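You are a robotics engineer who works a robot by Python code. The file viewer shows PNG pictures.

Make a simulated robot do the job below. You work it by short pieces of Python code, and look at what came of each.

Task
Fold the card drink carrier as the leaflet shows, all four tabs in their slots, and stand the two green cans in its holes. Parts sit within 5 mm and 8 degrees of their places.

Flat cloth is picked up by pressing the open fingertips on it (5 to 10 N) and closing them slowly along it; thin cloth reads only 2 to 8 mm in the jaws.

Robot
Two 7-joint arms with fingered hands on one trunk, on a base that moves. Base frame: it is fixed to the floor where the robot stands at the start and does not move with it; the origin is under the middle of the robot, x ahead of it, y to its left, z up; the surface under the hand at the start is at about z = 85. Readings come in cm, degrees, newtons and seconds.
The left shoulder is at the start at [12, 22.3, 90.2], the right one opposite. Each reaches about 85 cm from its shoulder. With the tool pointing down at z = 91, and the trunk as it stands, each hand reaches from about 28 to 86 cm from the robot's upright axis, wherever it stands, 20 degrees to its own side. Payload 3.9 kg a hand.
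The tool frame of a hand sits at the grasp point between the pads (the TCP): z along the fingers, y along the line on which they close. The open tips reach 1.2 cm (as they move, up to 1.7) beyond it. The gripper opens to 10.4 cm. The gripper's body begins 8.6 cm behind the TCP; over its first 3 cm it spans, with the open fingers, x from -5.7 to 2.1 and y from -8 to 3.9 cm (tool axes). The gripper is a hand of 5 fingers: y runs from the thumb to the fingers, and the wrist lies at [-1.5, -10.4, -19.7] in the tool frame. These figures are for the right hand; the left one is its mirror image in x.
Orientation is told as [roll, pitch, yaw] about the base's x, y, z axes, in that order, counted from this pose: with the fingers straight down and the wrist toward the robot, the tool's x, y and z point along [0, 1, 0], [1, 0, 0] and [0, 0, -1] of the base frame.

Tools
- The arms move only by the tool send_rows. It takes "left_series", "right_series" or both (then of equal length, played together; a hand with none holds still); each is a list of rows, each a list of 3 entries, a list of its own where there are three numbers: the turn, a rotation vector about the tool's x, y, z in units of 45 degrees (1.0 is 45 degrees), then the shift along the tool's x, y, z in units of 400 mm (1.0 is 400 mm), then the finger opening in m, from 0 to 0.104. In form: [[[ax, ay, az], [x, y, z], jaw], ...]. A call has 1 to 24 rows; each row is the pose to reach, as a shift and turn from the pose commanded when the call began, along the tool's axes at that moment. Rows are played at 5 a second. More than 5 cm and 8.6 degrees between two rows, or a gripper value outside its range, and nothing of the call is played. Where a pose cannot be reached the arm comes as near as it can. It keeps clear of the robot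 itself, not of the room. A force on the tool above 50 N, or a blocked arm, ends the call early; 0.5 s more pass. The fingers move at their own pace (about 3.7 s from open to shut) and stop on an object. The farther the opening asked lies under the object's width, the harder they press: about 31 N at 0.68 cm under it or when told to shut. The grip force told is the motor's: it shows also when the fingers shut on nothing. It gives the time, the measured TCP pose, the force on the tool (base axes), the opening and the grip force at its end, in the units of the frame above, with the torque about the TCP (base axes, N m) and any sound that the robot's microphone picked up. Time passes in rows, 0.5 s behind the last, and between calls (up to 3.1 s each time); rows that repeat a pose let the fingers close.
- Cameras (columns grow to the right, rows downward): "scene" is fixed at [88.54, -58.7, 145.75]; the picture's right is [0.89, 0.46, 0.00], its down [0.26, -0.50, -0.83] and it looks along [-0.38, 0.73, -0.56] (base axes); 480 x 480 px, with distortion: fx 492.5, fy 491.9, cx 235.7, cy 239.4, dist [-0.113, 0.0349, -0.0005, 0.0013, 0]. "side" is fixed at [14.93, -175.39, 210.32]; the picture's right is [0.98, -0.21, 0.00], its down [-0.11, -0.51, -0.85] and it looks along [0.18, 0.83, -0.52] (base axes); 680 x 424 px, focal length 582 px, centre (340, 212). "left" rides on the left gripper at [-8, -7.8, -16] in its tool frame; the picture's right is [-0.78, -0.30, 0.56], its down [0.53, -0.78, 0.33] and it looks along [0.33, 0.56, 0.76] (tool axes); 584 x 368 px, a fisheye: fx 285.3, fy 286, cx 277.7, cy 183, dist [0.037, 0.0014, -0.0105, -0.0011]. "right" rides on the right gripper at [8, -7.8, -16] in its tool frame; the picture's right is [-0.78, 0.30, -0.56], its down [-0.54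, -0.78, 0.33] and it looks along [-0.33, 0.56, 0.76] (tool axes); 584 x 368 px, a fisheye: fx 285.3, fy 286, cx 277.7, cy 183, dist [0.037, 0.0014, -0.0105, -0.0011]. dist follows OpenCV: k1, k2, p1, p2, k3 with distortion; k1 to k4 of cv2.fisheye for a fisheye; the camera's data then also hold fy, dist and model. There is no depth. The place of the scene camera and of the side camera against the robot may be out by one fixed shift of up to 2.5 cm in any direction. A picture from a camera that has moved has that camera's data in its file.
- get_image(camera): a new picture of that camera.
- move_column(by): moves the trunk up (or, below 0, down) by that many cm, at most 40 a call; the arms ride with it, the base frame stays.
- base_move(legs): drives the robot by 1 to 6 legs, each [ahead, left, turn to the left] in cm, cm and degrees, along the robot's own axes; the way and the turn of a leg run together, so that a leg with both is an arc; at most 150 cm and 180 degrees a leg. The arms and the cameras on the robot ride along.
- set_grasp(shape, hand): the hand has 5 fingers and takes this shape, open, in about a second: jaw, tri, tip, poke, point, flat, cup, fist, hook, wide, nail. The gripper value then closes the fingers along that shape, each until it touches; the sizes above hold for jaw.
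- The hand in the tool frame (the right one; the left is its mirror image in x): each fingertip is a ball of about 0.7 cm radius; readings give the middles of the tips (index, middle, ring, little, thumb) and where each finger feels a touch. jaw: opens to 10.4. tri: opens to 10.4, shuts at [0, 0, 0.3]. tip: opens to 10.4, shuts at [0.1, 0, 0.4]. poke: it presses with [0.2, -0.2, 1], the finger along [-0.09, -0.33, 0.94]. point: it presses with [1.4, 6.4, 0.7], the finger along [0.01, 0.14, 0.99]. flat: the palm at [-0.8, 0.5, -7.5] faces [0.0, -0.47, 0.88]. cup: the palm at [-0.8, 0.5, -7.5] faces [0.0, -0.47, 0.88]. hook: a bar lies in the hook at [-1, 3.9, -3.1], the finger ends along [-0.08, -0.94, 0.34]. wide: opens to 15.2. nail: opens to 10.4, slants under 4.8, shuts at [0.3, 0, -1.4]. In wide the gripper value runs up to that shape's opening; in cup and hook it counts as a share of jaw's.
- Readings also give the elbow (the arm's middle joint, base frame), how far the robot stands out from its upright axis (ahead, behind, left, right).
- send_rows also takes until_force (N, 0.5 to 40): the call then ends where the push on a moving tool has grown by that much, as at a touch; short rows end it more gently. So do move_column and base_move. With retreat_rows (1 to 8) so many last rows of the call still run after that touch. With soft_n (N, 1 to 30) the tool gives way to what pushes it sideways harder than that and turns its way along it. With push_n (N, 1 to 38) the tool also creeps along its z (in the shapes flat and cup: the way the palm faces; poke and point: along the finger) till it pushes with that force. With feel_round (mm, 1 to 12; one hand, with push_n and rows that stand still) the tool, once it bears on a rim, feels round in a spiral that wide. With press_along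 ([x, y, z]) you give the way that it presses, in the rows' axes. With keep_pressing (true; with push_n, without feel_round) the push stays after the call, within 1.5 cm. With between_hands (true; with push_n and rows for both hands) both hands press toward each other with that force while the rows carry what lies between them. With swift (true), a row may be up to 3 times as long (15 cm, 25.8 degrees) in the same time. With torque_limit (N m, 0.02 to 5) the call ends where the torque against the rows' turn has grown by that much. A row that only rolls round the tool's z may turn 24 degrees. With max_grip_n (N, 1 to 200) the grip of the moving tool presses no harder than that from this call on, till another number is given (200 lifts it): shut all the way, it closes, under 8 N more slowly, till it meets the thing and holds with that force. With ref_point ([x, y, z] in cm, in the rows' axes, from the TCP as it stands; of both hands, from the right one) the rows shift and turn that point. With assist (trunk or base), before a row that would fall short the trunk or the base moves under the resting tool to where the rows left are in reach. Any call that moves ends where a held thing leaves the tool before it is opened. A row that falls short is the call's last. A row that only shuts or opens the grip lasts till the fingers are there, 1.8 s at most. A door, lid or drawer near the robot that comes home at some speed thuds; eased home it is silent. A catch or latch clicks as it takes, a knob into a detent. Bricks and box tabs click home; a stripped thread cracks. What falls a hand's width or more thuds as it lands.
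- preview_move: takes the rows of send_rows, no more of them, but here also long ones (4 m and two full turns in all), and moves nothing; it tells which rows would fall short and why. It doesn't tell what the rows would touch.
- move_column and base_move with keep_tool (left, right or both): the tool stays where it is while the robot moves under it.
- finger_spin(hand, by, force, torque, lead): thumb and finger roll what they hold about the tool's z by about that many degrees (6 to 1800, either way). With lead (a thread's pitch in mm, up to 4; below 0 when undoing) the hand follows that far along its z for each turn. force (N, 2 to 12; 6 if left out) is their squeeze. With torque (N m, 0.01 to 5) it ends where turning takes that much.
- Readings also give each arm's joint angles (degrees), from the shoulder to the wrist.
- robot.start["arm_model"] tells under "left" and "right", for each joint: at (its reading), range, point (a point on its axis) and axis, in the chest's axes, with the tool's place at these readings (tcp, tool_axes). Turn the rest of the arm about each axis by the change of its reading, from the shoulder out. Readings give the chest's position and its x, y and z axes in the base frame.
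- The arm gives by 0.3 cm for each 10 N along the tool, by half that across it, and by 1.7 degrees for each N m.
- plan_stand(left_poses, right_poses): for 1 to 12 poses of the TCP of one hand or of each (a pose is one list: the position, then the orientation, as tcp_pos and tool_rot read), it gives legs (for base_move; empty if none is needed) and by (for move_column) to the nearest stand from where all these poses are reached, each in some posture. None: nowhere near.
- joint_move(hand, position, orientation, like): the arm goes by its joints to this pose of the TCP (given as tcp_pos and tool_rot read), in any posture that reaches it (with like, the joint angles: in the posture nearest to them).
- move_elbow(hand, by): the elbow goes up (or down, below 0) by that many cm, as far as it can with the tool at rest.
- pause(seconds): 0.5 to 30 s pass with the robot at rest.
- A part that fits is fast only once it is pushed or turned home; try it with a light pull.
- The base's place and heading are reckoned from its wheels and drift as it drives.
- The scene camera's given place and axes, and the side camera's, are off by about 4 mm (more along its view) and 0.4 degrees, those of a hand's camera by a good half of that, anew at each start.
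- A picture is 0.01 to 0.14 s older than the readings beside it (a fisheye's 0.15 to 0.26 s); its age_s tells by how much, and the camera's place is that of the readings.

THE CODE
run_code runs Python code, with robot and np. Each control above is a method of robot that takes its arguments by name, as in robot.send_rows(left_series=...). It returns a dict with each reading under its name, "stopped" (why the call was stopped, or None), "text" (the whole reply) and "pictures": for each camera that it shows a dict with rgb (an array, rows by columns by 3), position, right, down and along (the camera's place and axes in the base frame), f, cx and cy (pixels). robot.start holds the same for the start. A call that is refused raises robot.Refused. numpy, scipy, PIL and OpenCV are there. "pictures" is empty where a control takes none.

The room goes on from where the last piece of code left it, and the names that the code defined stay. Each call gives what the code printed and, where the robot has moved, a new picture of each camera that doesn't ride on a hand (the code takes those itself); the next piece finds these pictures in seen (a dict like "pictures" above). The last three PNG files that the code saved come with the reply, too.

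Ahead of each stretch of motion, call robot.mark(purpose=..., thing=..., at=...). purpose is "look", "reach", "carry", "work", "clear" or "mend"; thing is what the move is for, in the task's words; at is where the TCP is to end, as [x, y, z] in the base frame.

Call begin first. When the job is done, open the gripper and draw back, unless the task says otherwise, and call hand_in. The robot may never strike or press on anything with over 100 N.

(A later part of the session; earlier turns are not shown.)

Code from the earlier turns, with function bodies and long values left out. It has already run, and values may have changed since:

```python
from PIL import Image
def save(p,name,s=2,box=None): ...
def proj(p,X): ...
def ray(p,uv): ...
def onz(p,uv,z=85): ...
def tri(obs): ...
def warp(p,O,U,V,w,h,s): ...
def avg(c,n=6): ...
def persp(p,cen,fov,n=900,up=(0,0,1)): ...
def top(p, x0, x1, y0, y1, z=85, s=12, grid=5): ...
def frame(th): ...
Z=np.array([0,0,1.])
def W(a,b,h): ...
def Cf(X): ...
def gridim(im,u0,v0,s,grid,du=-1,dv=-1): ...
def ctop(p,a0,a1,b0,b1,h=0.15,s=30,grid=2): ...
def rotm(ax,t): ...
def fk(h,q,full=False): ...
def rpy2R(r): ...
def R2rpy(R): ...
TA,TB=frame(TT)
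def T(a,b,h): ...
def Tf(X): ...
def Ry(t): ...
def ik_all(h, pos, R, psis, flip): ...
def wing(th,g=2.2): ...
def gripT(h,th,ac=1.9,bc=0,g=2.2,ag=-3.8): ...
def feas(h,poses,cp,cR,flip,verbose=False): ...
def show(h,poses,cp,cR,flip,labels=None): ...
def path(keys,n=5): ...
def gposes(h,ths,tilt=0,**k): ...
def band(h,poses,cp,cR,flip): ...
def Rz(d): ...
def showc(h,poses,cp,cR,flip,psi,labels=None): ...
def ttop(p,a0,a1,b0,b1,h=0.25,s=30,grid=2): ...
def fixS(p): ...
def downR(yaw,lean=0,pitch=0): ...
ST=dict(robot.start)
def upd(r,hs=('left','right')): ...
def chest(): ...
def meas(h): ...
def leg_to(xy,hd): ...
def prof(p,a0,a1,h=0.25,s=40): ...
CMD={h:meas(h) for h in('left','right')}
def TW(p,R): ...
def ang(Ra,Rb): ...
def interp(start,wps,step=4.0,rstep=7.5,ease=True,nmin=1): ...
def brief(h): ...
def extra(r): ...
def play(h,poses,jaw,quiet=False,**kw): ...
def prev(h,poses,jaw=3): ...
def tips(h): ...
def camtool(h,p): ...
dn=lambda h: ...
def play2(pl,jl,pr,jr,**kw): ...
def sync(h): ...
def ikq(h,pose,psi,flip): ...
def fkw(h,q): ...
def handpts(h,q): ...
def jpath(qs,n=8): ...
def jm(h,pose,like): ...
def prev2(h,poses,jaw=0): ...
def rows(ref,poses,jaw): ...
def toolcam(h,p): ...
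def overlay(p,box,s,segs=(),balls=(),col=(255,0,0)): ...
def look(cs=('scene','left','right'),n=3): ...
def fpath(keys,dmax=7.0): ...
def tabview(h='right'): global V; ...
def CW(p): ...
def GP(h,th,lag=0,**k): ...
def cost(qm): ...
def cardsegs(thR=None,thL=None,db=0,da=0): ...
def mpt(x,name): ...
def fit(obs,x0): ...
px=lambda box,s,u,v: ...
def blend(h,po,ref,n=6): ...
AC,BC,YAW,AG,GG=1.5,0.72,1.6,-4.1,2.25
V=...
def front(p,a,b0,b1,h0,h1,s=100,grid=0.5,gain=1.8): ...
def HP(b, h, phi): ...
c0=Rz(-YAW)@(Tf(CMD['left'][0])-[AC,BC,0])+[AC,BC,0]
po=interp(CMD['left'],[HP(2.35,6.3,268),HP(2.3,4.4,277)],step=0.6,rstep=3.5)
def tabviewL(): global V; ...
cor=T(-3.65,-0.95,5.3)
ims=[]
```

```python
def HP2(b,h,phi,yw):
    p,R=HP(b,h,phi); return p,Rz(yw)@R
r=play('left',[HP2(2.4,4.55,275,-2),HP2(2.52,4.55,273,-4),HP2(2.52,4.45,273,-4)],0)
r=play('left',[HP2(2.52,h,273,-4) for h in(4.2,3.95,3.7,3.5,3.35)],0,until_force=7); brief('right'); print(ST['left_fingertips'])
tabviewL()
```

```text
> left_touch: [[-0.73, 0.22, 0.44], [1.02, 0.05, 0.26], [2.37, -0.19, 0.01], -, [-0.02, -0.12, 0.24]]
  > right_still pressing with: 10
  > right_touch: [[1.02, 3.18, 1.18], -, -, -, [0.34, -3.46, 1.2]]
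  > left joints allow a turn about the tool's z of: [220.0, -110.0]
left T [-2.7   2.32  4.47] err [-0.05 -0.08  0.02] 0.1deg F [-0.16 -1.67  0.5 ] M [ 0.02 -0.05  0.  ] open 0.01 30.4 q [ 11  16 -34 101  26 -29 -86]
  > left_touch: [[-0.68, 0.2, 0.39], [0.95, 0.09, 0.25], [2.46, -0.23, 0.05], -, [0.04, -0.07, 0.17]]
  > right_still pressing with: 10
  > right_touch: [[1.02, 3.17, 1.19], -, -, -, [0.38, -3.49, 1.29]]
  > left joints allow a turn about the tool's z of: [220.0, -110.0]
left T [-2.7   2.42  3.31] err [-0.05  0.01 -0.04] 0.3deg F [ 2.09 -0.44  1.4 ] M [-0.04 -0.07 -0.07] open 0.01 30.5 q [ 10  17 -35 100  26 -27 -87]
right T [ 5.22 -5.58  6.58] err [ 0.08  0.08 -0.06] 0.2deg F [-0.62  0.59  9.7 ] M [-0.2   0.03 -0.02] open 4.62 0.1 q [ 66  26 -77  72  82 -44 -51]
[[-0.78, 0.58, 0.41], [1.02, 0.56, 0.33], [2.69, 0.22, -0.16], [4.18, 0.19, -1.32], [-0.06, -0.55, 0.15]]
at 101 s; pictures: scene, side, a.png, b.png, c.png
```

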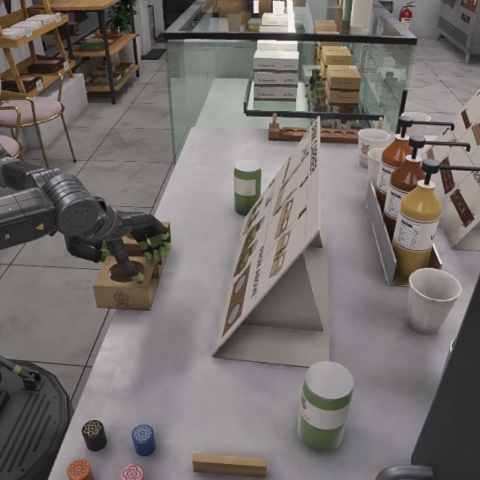

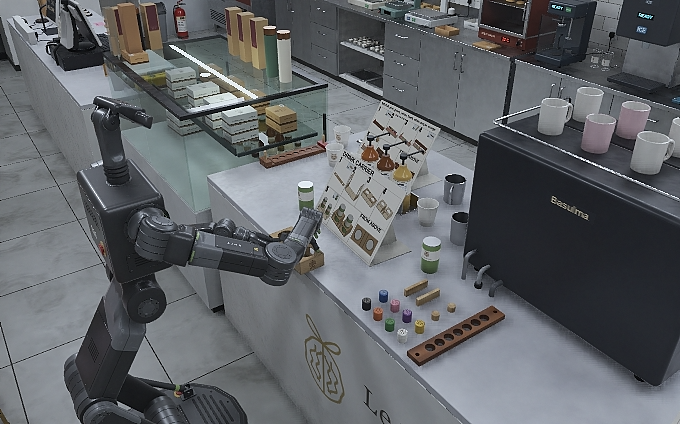

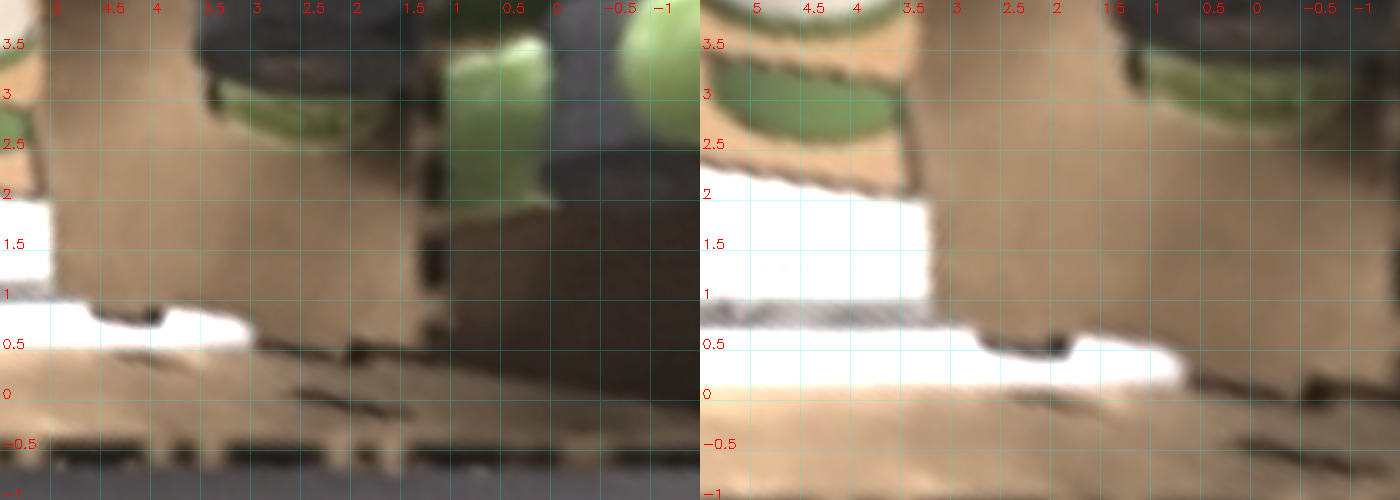

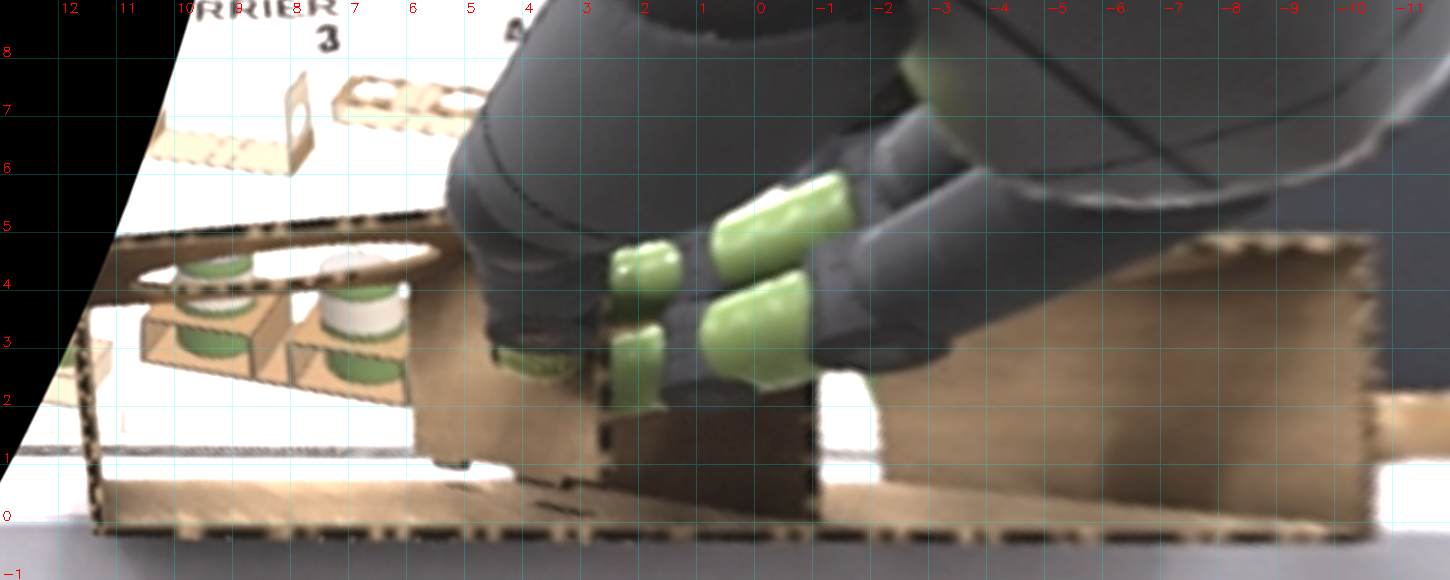

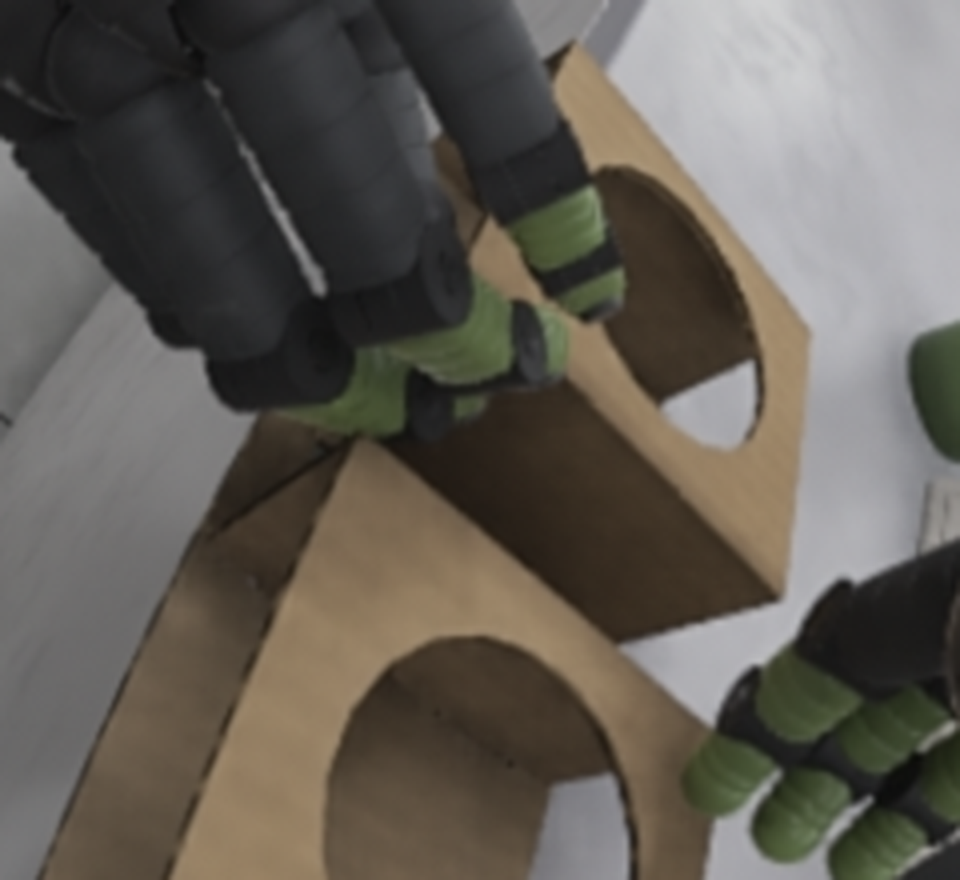

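```python
r=play('left',[HP2(2.52-0.24*s,3.35-0.25*s,273+4*s,-4) for s in(0.3,0.65,0.9,1)],0); brief('right'); print(ST['left_fingertips'])
tabviewL()
```

```text
> left_touch: [[-0.72, 0.18, 0.45], [0.9, 0.1, 0.34], [2.39, -0.39, -0.17], -, [0.03, -0.22, 0.19]]
  > right_still pressing with: 10
  > right_touch: [[1.01, 3.15, 1.19], -, -, -, [0.4, -3.51, 1.14]]
  > left joints allow a turn about the tool's z of: [210.0, -110.0]
left T [-2.81  2.17  3.19] err [-0.17  0.01  0.09] 0.1deg F [-0.09  2.64  1.  ] M [-0.06 -0.04 -0.03] open 0.01 30.6 q [ 10  15 -35 100  22 -31 -87]
right T [ 5.2  -5.62  6.63] err [ 0.06  0.03 -0.01] 0.2deg F [-1.02 -0.87  9.6 ] M [-0.25  0.06 -0.02] open 4.33 0.0 q [ 66  26 -77  72  83 -44 -51]
[[-0.78, 0.58, 0.41], [1.02, 0.56, 0.33], [2.69, 0.11, -0.05], [4.18, 0.19, -1.32], [-0.06, -0.55, 0.15]]
at 102 s; pictures: scene, side, a.png, b.png, c.png
```

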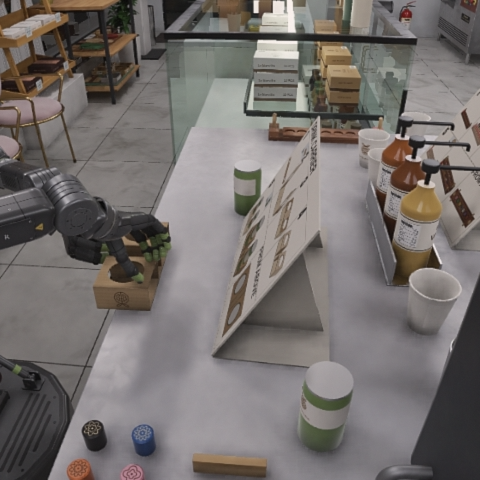

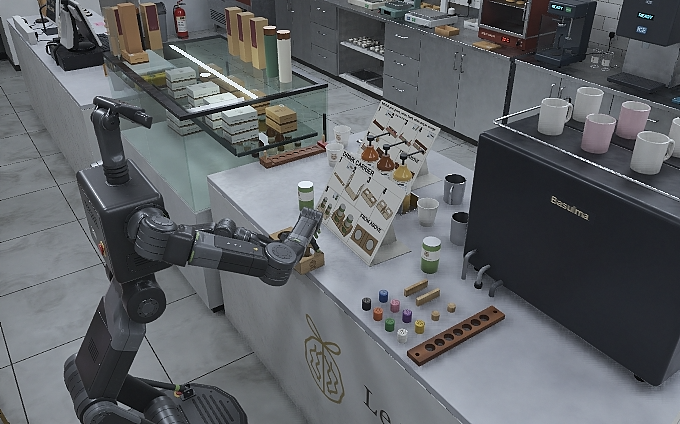

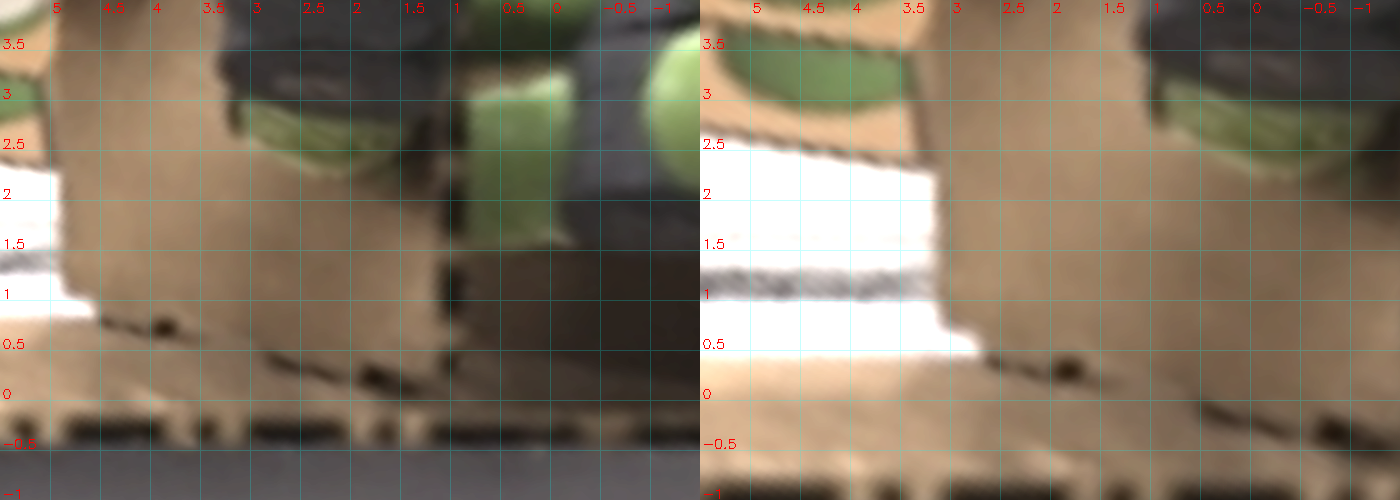

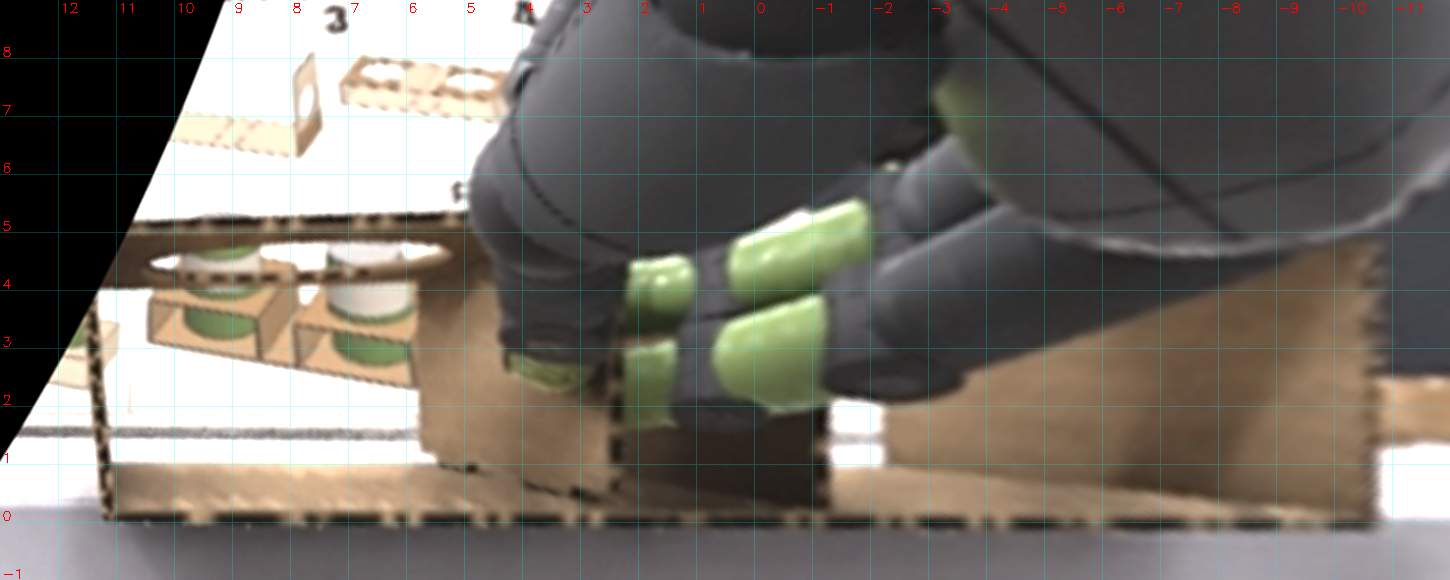

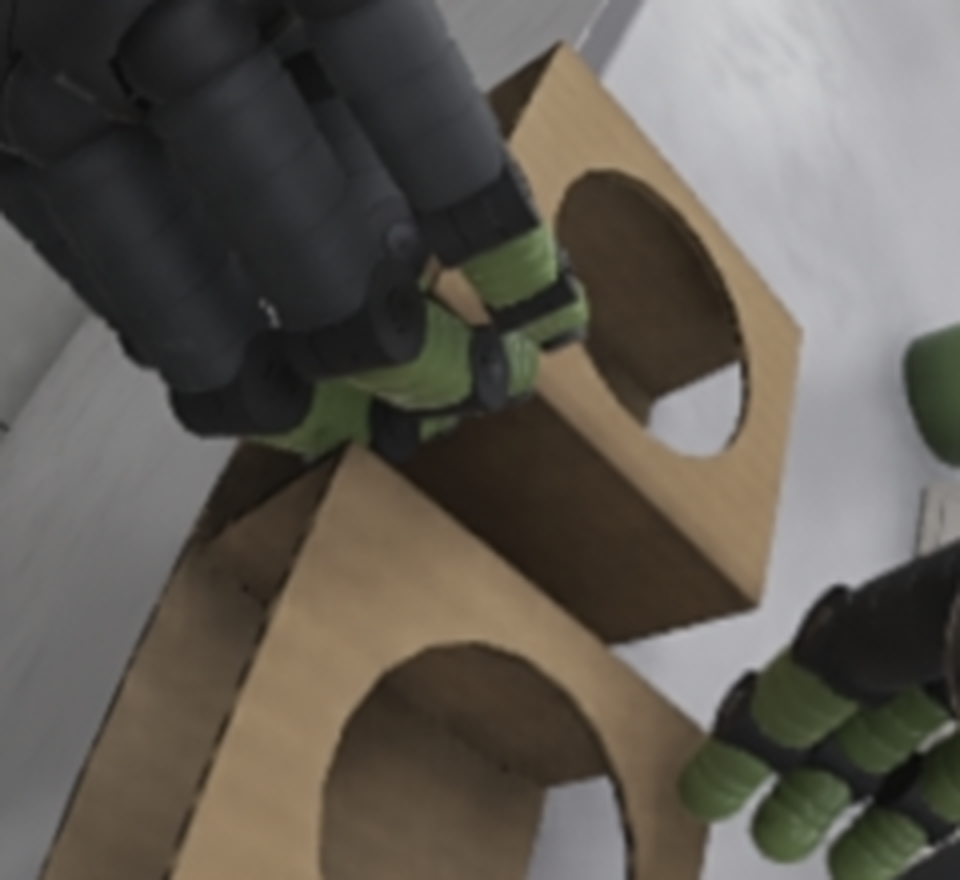

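```python
r=play('left',[HP2(2.28-0.1*s,3.1+0.08*s,277-10*s,-4) for s in(0.25,0.55,0.85,1)],0); brief('right'); print(ST['left_fingertips'])
tabviewL()
```

```text
> left_touch: [[-0.66, 0.15, 0.25], [1.02, 0.0, 0.41], [2.41, -0.15, 0.0], -, [-0.02, -0.21, 0.12]]
  > right_still pressing with: 10
  > right_touch: [[0.99, 3.17, 1.23], -, -, -, [0.33, -3.5, 1.24]]
  > left joints allow a turn about the tool's z of: [230.0, -110.0]
left T [-2.78  1.93  3.33] err [-0.14 -0.14  0.15] 0.2deg F [-0.47 -0.35 -0.4 ] M [ 0.03 -0.11 -0.03] open 0.01 31.0 q [ 11  18 -36  98  31 -21 -86]
right T [ 5.22 -5.72  6.55] err [ 0.07 -0.06 -0.09] 0.2deg F [-0.45  0.73  9.7 ] M [-0.08  0.08 -0.02] open 4.67 0.1 q [ 66  26 -77  72  83 -44 -51]
[[-0.69, 0.68, 0.28], [1.02, 0.56, 0.33], [2.69, 0.11, -0.05], [4.18, 0.19, -1.32], [-0.06, -0.55, 0.15]]
at 103 s; pictures: scene, side, a.png, b.png, c.png
```

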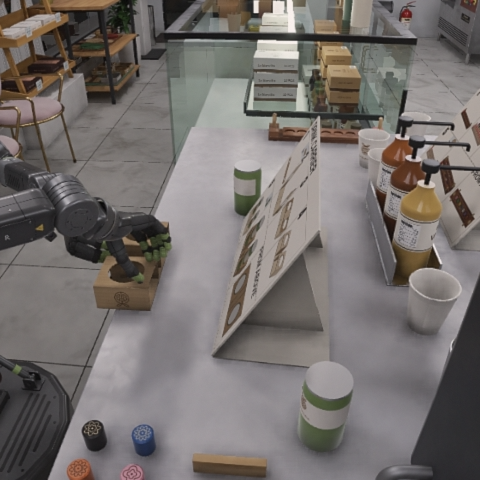

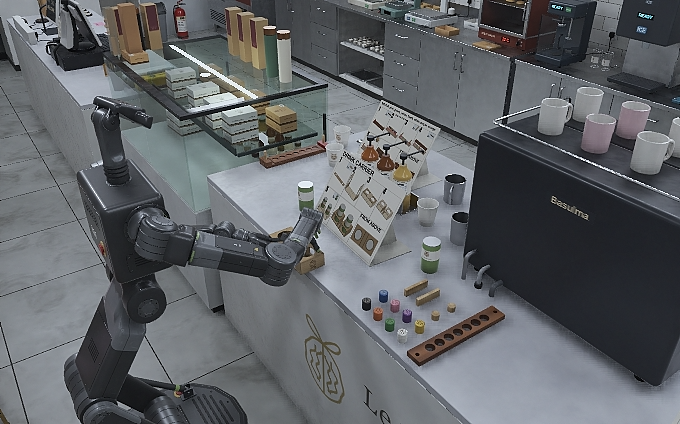

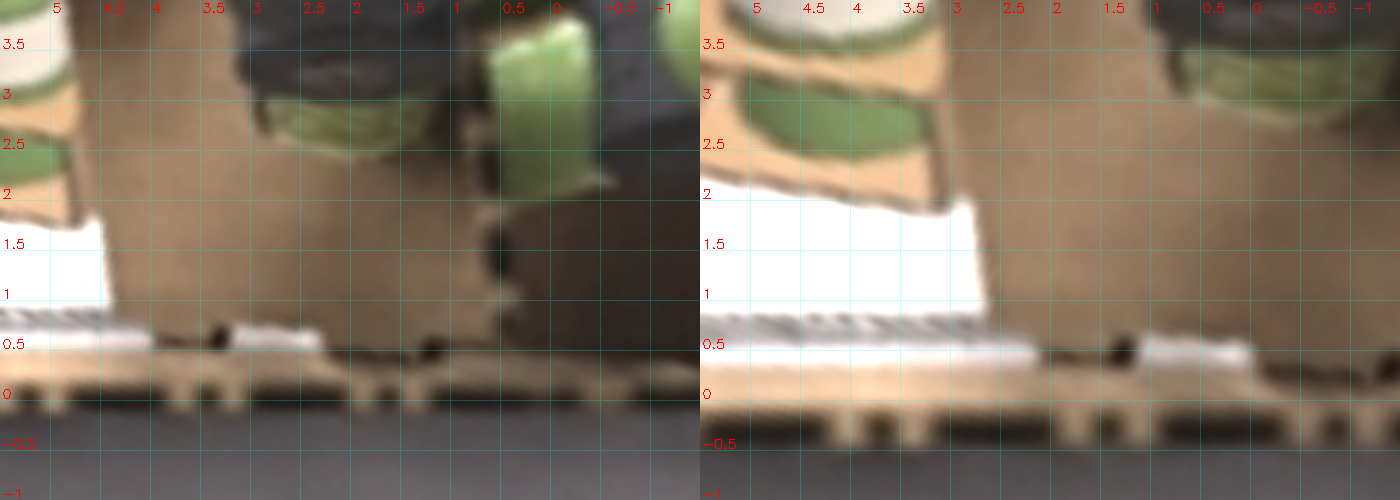

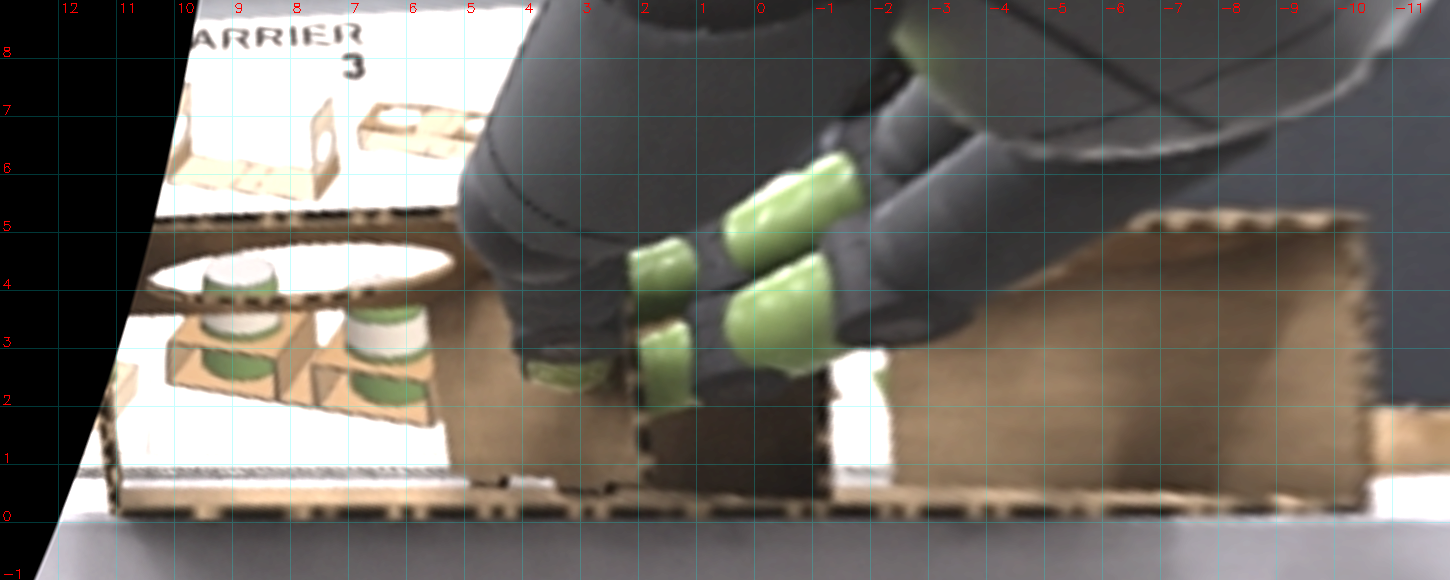

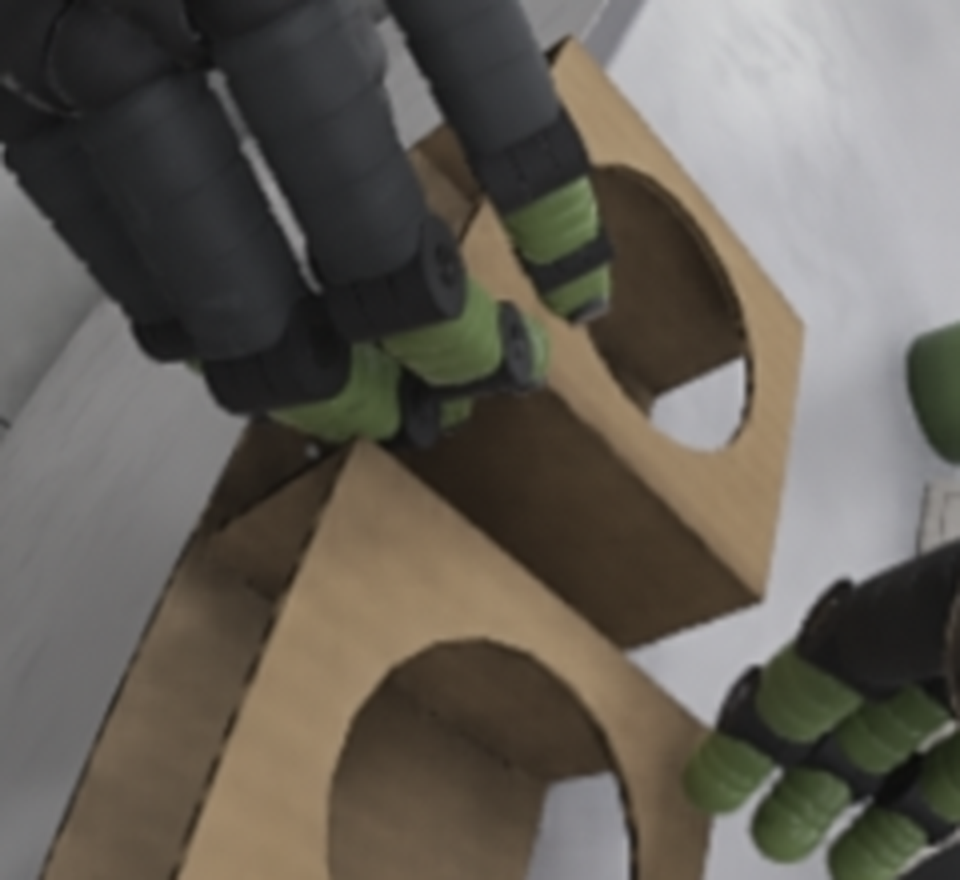

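```python
r=play('left',[HP2(2.2,3.18-s,267.5,-4) for s in(0.12,0.25,0.35,0.45,0.55,0.55,0.55)],0); brief('right'); print(ST['left_fingertips'])
tabviewL()
```

```text
> left_mean force: [-1.97, 1.71, 7.34]
  > left_touch: [[-0.66, 0.13, 0.26], [0.99, 0.0, 0.21], [2.36, -0.2, 0.02], -, [0.02, -0.25, 0.18]]
  > right_mean force: [0.89, 0.17, 10.66]
  > right_still pressing with: 10
  > right_touch: [[0.98, 3.01, 1.25], -, -, -, [0.31, -3.54, 1.26]]
  > left joints allow a turn about the tool's z of: [220.0, -110.0]
left T [-2.74  2.02  3.14] err [-0.1  -0.06  0.51] 0.6deg F [-1.22  2.79  7.6 ] M [-0.06 -0.09 -0.04] open 0.01 31.1 q [ 11  18 -37  98  31 -20 -86]
right T [ 5.2  -5.78  6.6 ] err [ 0.06 -0.12 -0.04] 0.4deg F [ 0.77 -0.76 10.7 ] M [-0.19  0.04  0.03] open 4.55 0.0 q [ 66  26 -77  71  83 -44 -51]
[[-0.69, 0.68, 0.28], [1.02, 0.56, 0.33], [2.69, 0.11, -0.05], [4.18, 0.19, -1.32], [-0.06, -0.55, 0.15]]
at 105 s; pictures: scene, side, a.png, b.png, c.png
```

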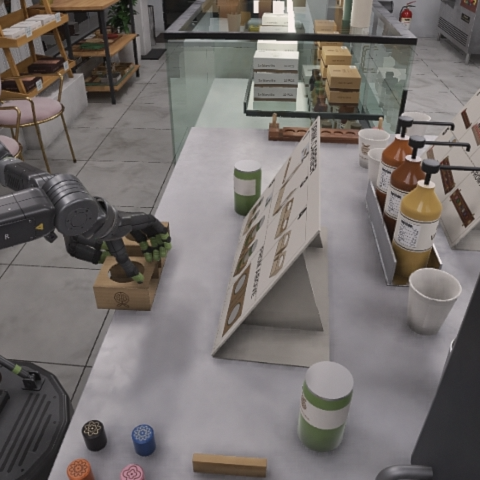

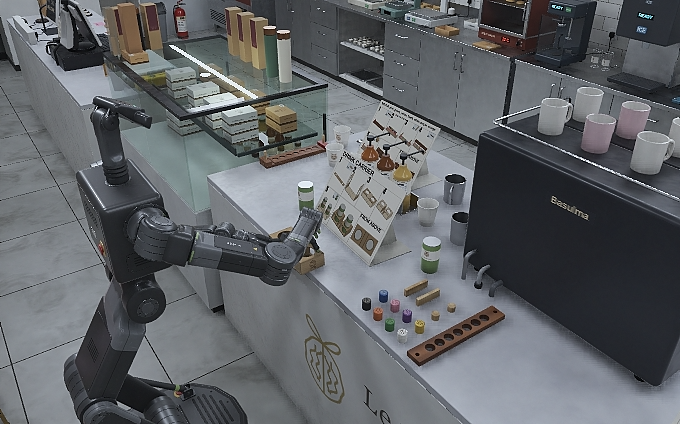

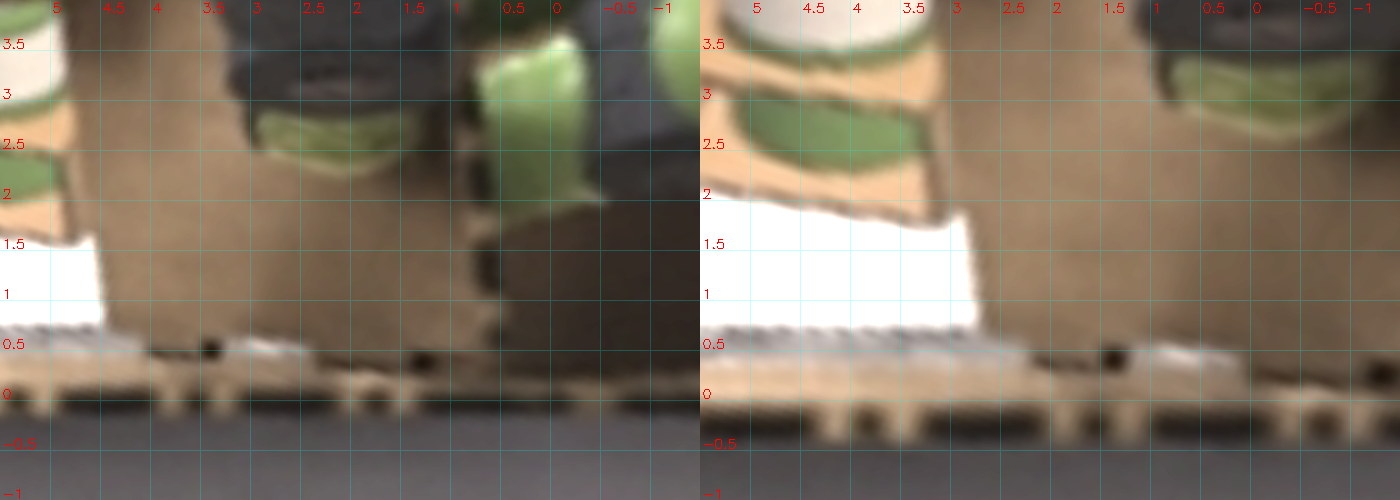

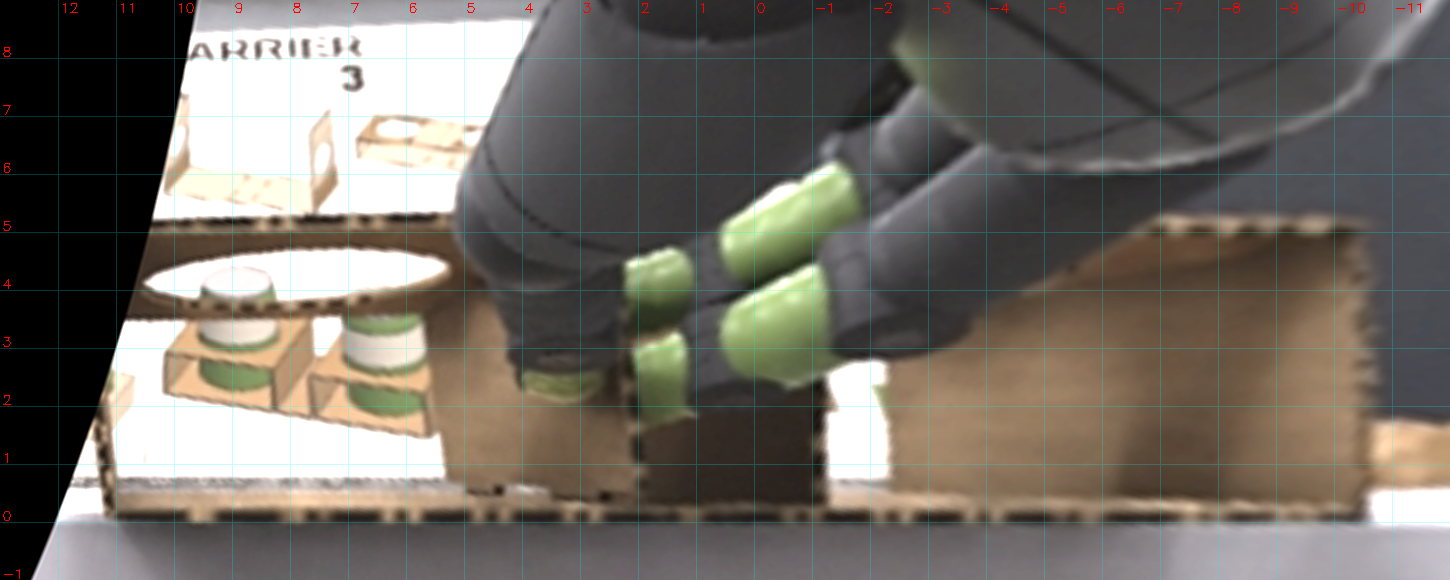

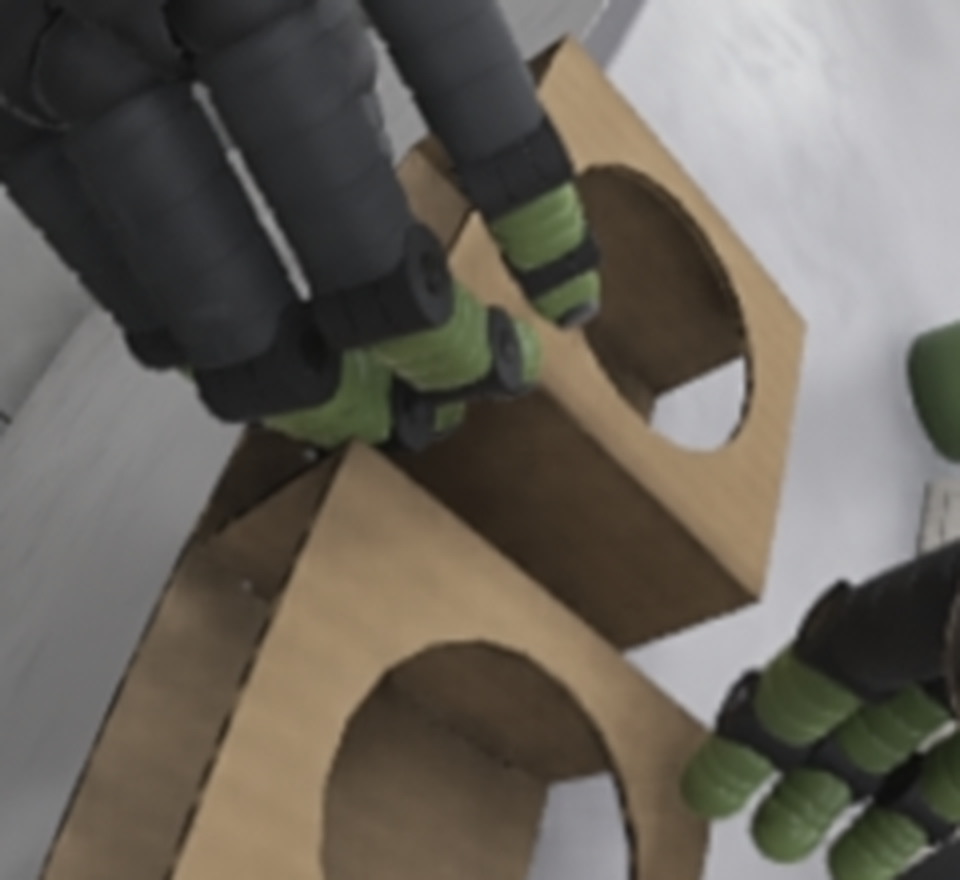

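```python
po=[HP2(2.2,2.85,267.5,-4),HP2(2.2,2.92,268.5,-4),HP2(2.22,2.92,270,-4),HP2(2.24,2.9,271.3,-4),HP2(2.25,2.85,272,-4),HP2(2.25,2.7,272,-4),HP2(2.25,2.6,272,-4),HP2(2.25,2.6,272,-4),HP2(2.25,2.6,272,-4)]
r=play('left',po,0); brief('right'); print(ST['left_fingertips'])
tabviewL()
```

```text
> left_mean force: [-3.24, 0.04, 6.54]
  > left_touch: [[-0.7, 0.22, 0.47], [0.91, -0.12, 0.32], [2.32, -0.39, -0.02], -, [0.07, -0.22, 0.19]]
  > right_mean force: [0.56, -0.5, 9.25]
  > right_still pressing with: 10
  > right_touch: [[0.96, 3.29, 1.22], -, -, -, [0.34, -3.35, 1.14]]
  > left joints allow a turn about the tool's z of: [220.0, -110.0]
left T [-2.72  2.04  3.14] err [-0.08 -0.1   0.54] 0.7deg F [-3.53  2.45  7.1 ] M [-0.12 -0.   -0.06] open 0.01 31.0 q [ 11  17 -36  98  27 -24 -86]
right T [ 5.21 -5.74  6.54] err [ 0.06 -0.08 -0.1 ] 0.4deg F [ 0.11 -1.02  9.2 ] M [-0.28  0.06  0.04] open 4.61 0.1 q [ 66  26 -77  71  83 -44 -51]
[[-0.56, 0.54, 0.36], [1.09, 0.36, 0.34], [2.66, 0.02, -0.16], [4.18, 0.19, -1.32], [-0.06, -0.6, 0.22]]
at 107 s; pictures: scene, side, a.png, b.png, c.png
```

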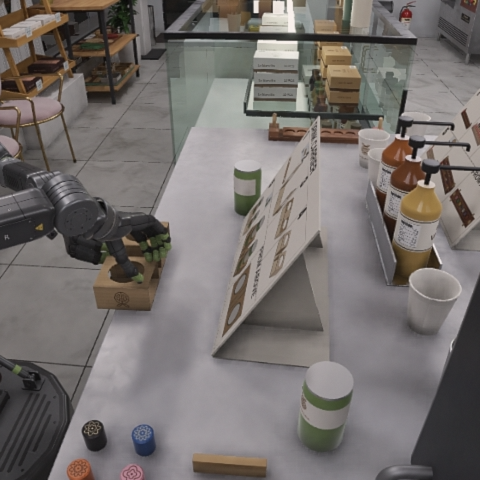

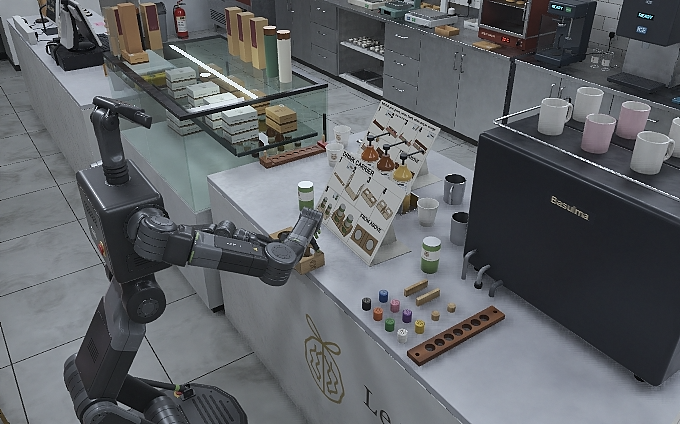

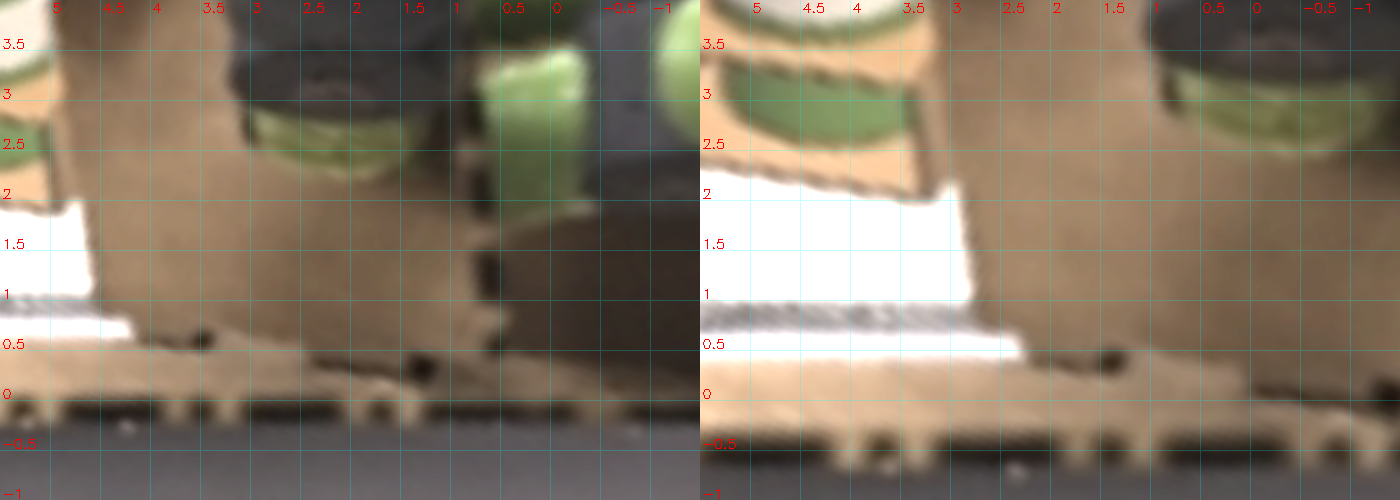

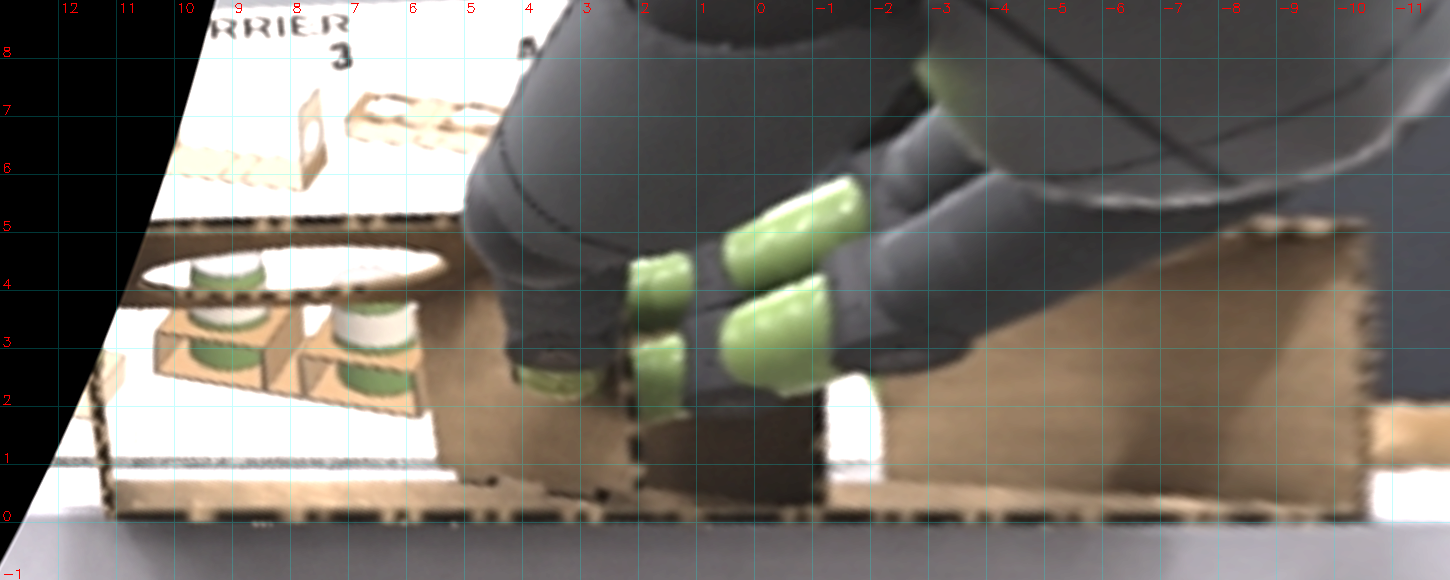

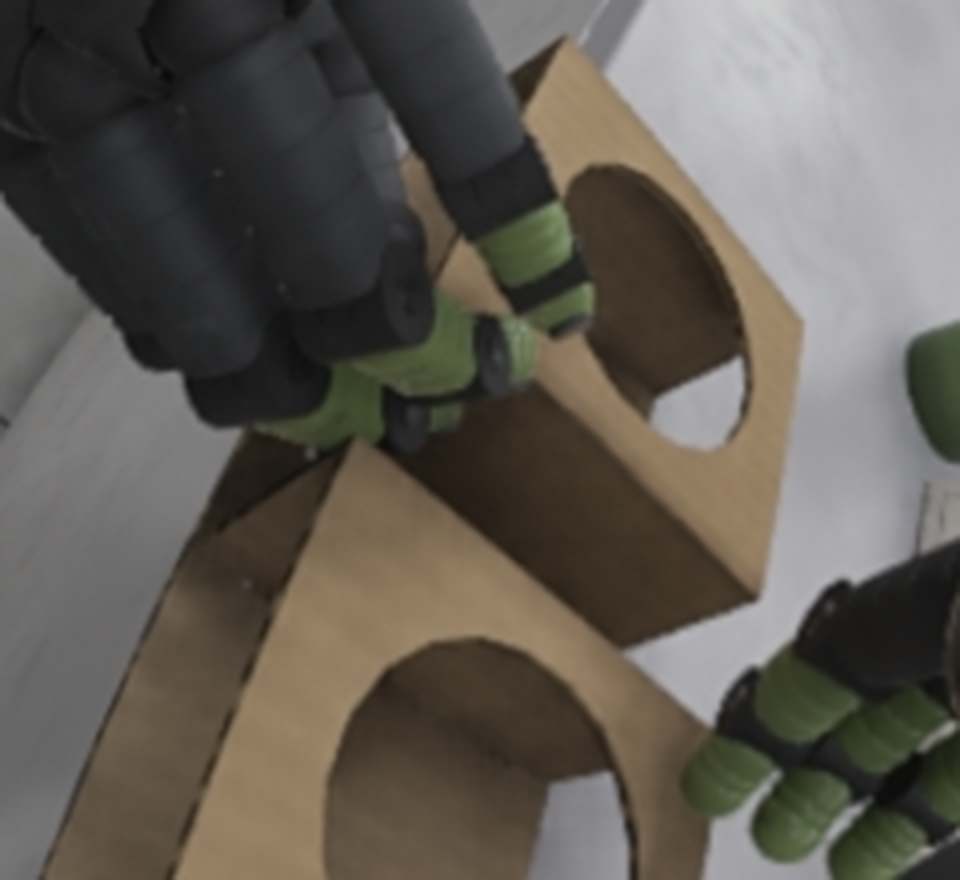

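```python
po=[HP2(2.27,2.6,270.5,-4),HP2(2.3,2.55,269.5,-4),HP2(2.3,2.45,269,-4),HP2(2.3,2.35,269,-4),HP2(2.3,2.25,269,-4),HP2(2.3,2.2,269,-4),HP2(2.3,2.2,269,-4),HP2(2.3,2.2,269,-4)]
r=play('left',po,0); brief('right'); print(ST['left_fingertips'])
tabviewL()
```

```text
> left_mean force: [-3.18, 0.68, 11.42]
  > left_touch: [[-0.64, 0.26, 0.26], [1.0, -0.01, 0.23], [2.47, -0.28, 0.0], -, [0.08, -0.25, 0.2]]
  > right_mean force: [0.04, -0.16, 9.45]
  > right_still pressing with: 10
  > right_touch: [[0.94, 3.21, 1.24], -, -, -, [0.31, -3.53, 1.17]]
  > left joints allow a turn about the tool's z of: [220.0, -120.0]
left T [-2.69  2.16  2.94] err [-0.05 -0.02  0.74] 0.9deg F [-2.97  2.22 12.1 ] M [-0.04 -0.05  0.  ] open 0.01 31.0 q [ 11  18 -37  97  30 -21 -86]
right T [ 5.04 -5.74  6.54] err [-0.11 -0.08 -0.1 ] 0.4deg F [-0.28  0.12  9.5 ] M [-0.31  0.02 -0.01] open 4.57 0.0 q [ 66  26 -77  72  82 -44 -51]
[[-0.46, 0.64, 0.36], [1.15, 0.54, 0.35], [2.62, 0.15, -0.22], [4.18, 0.19, -1.32], [0.02, -0.65, 0.11]]
at 109 s; pictures: scene, side, a.png, b.png, c.png
```

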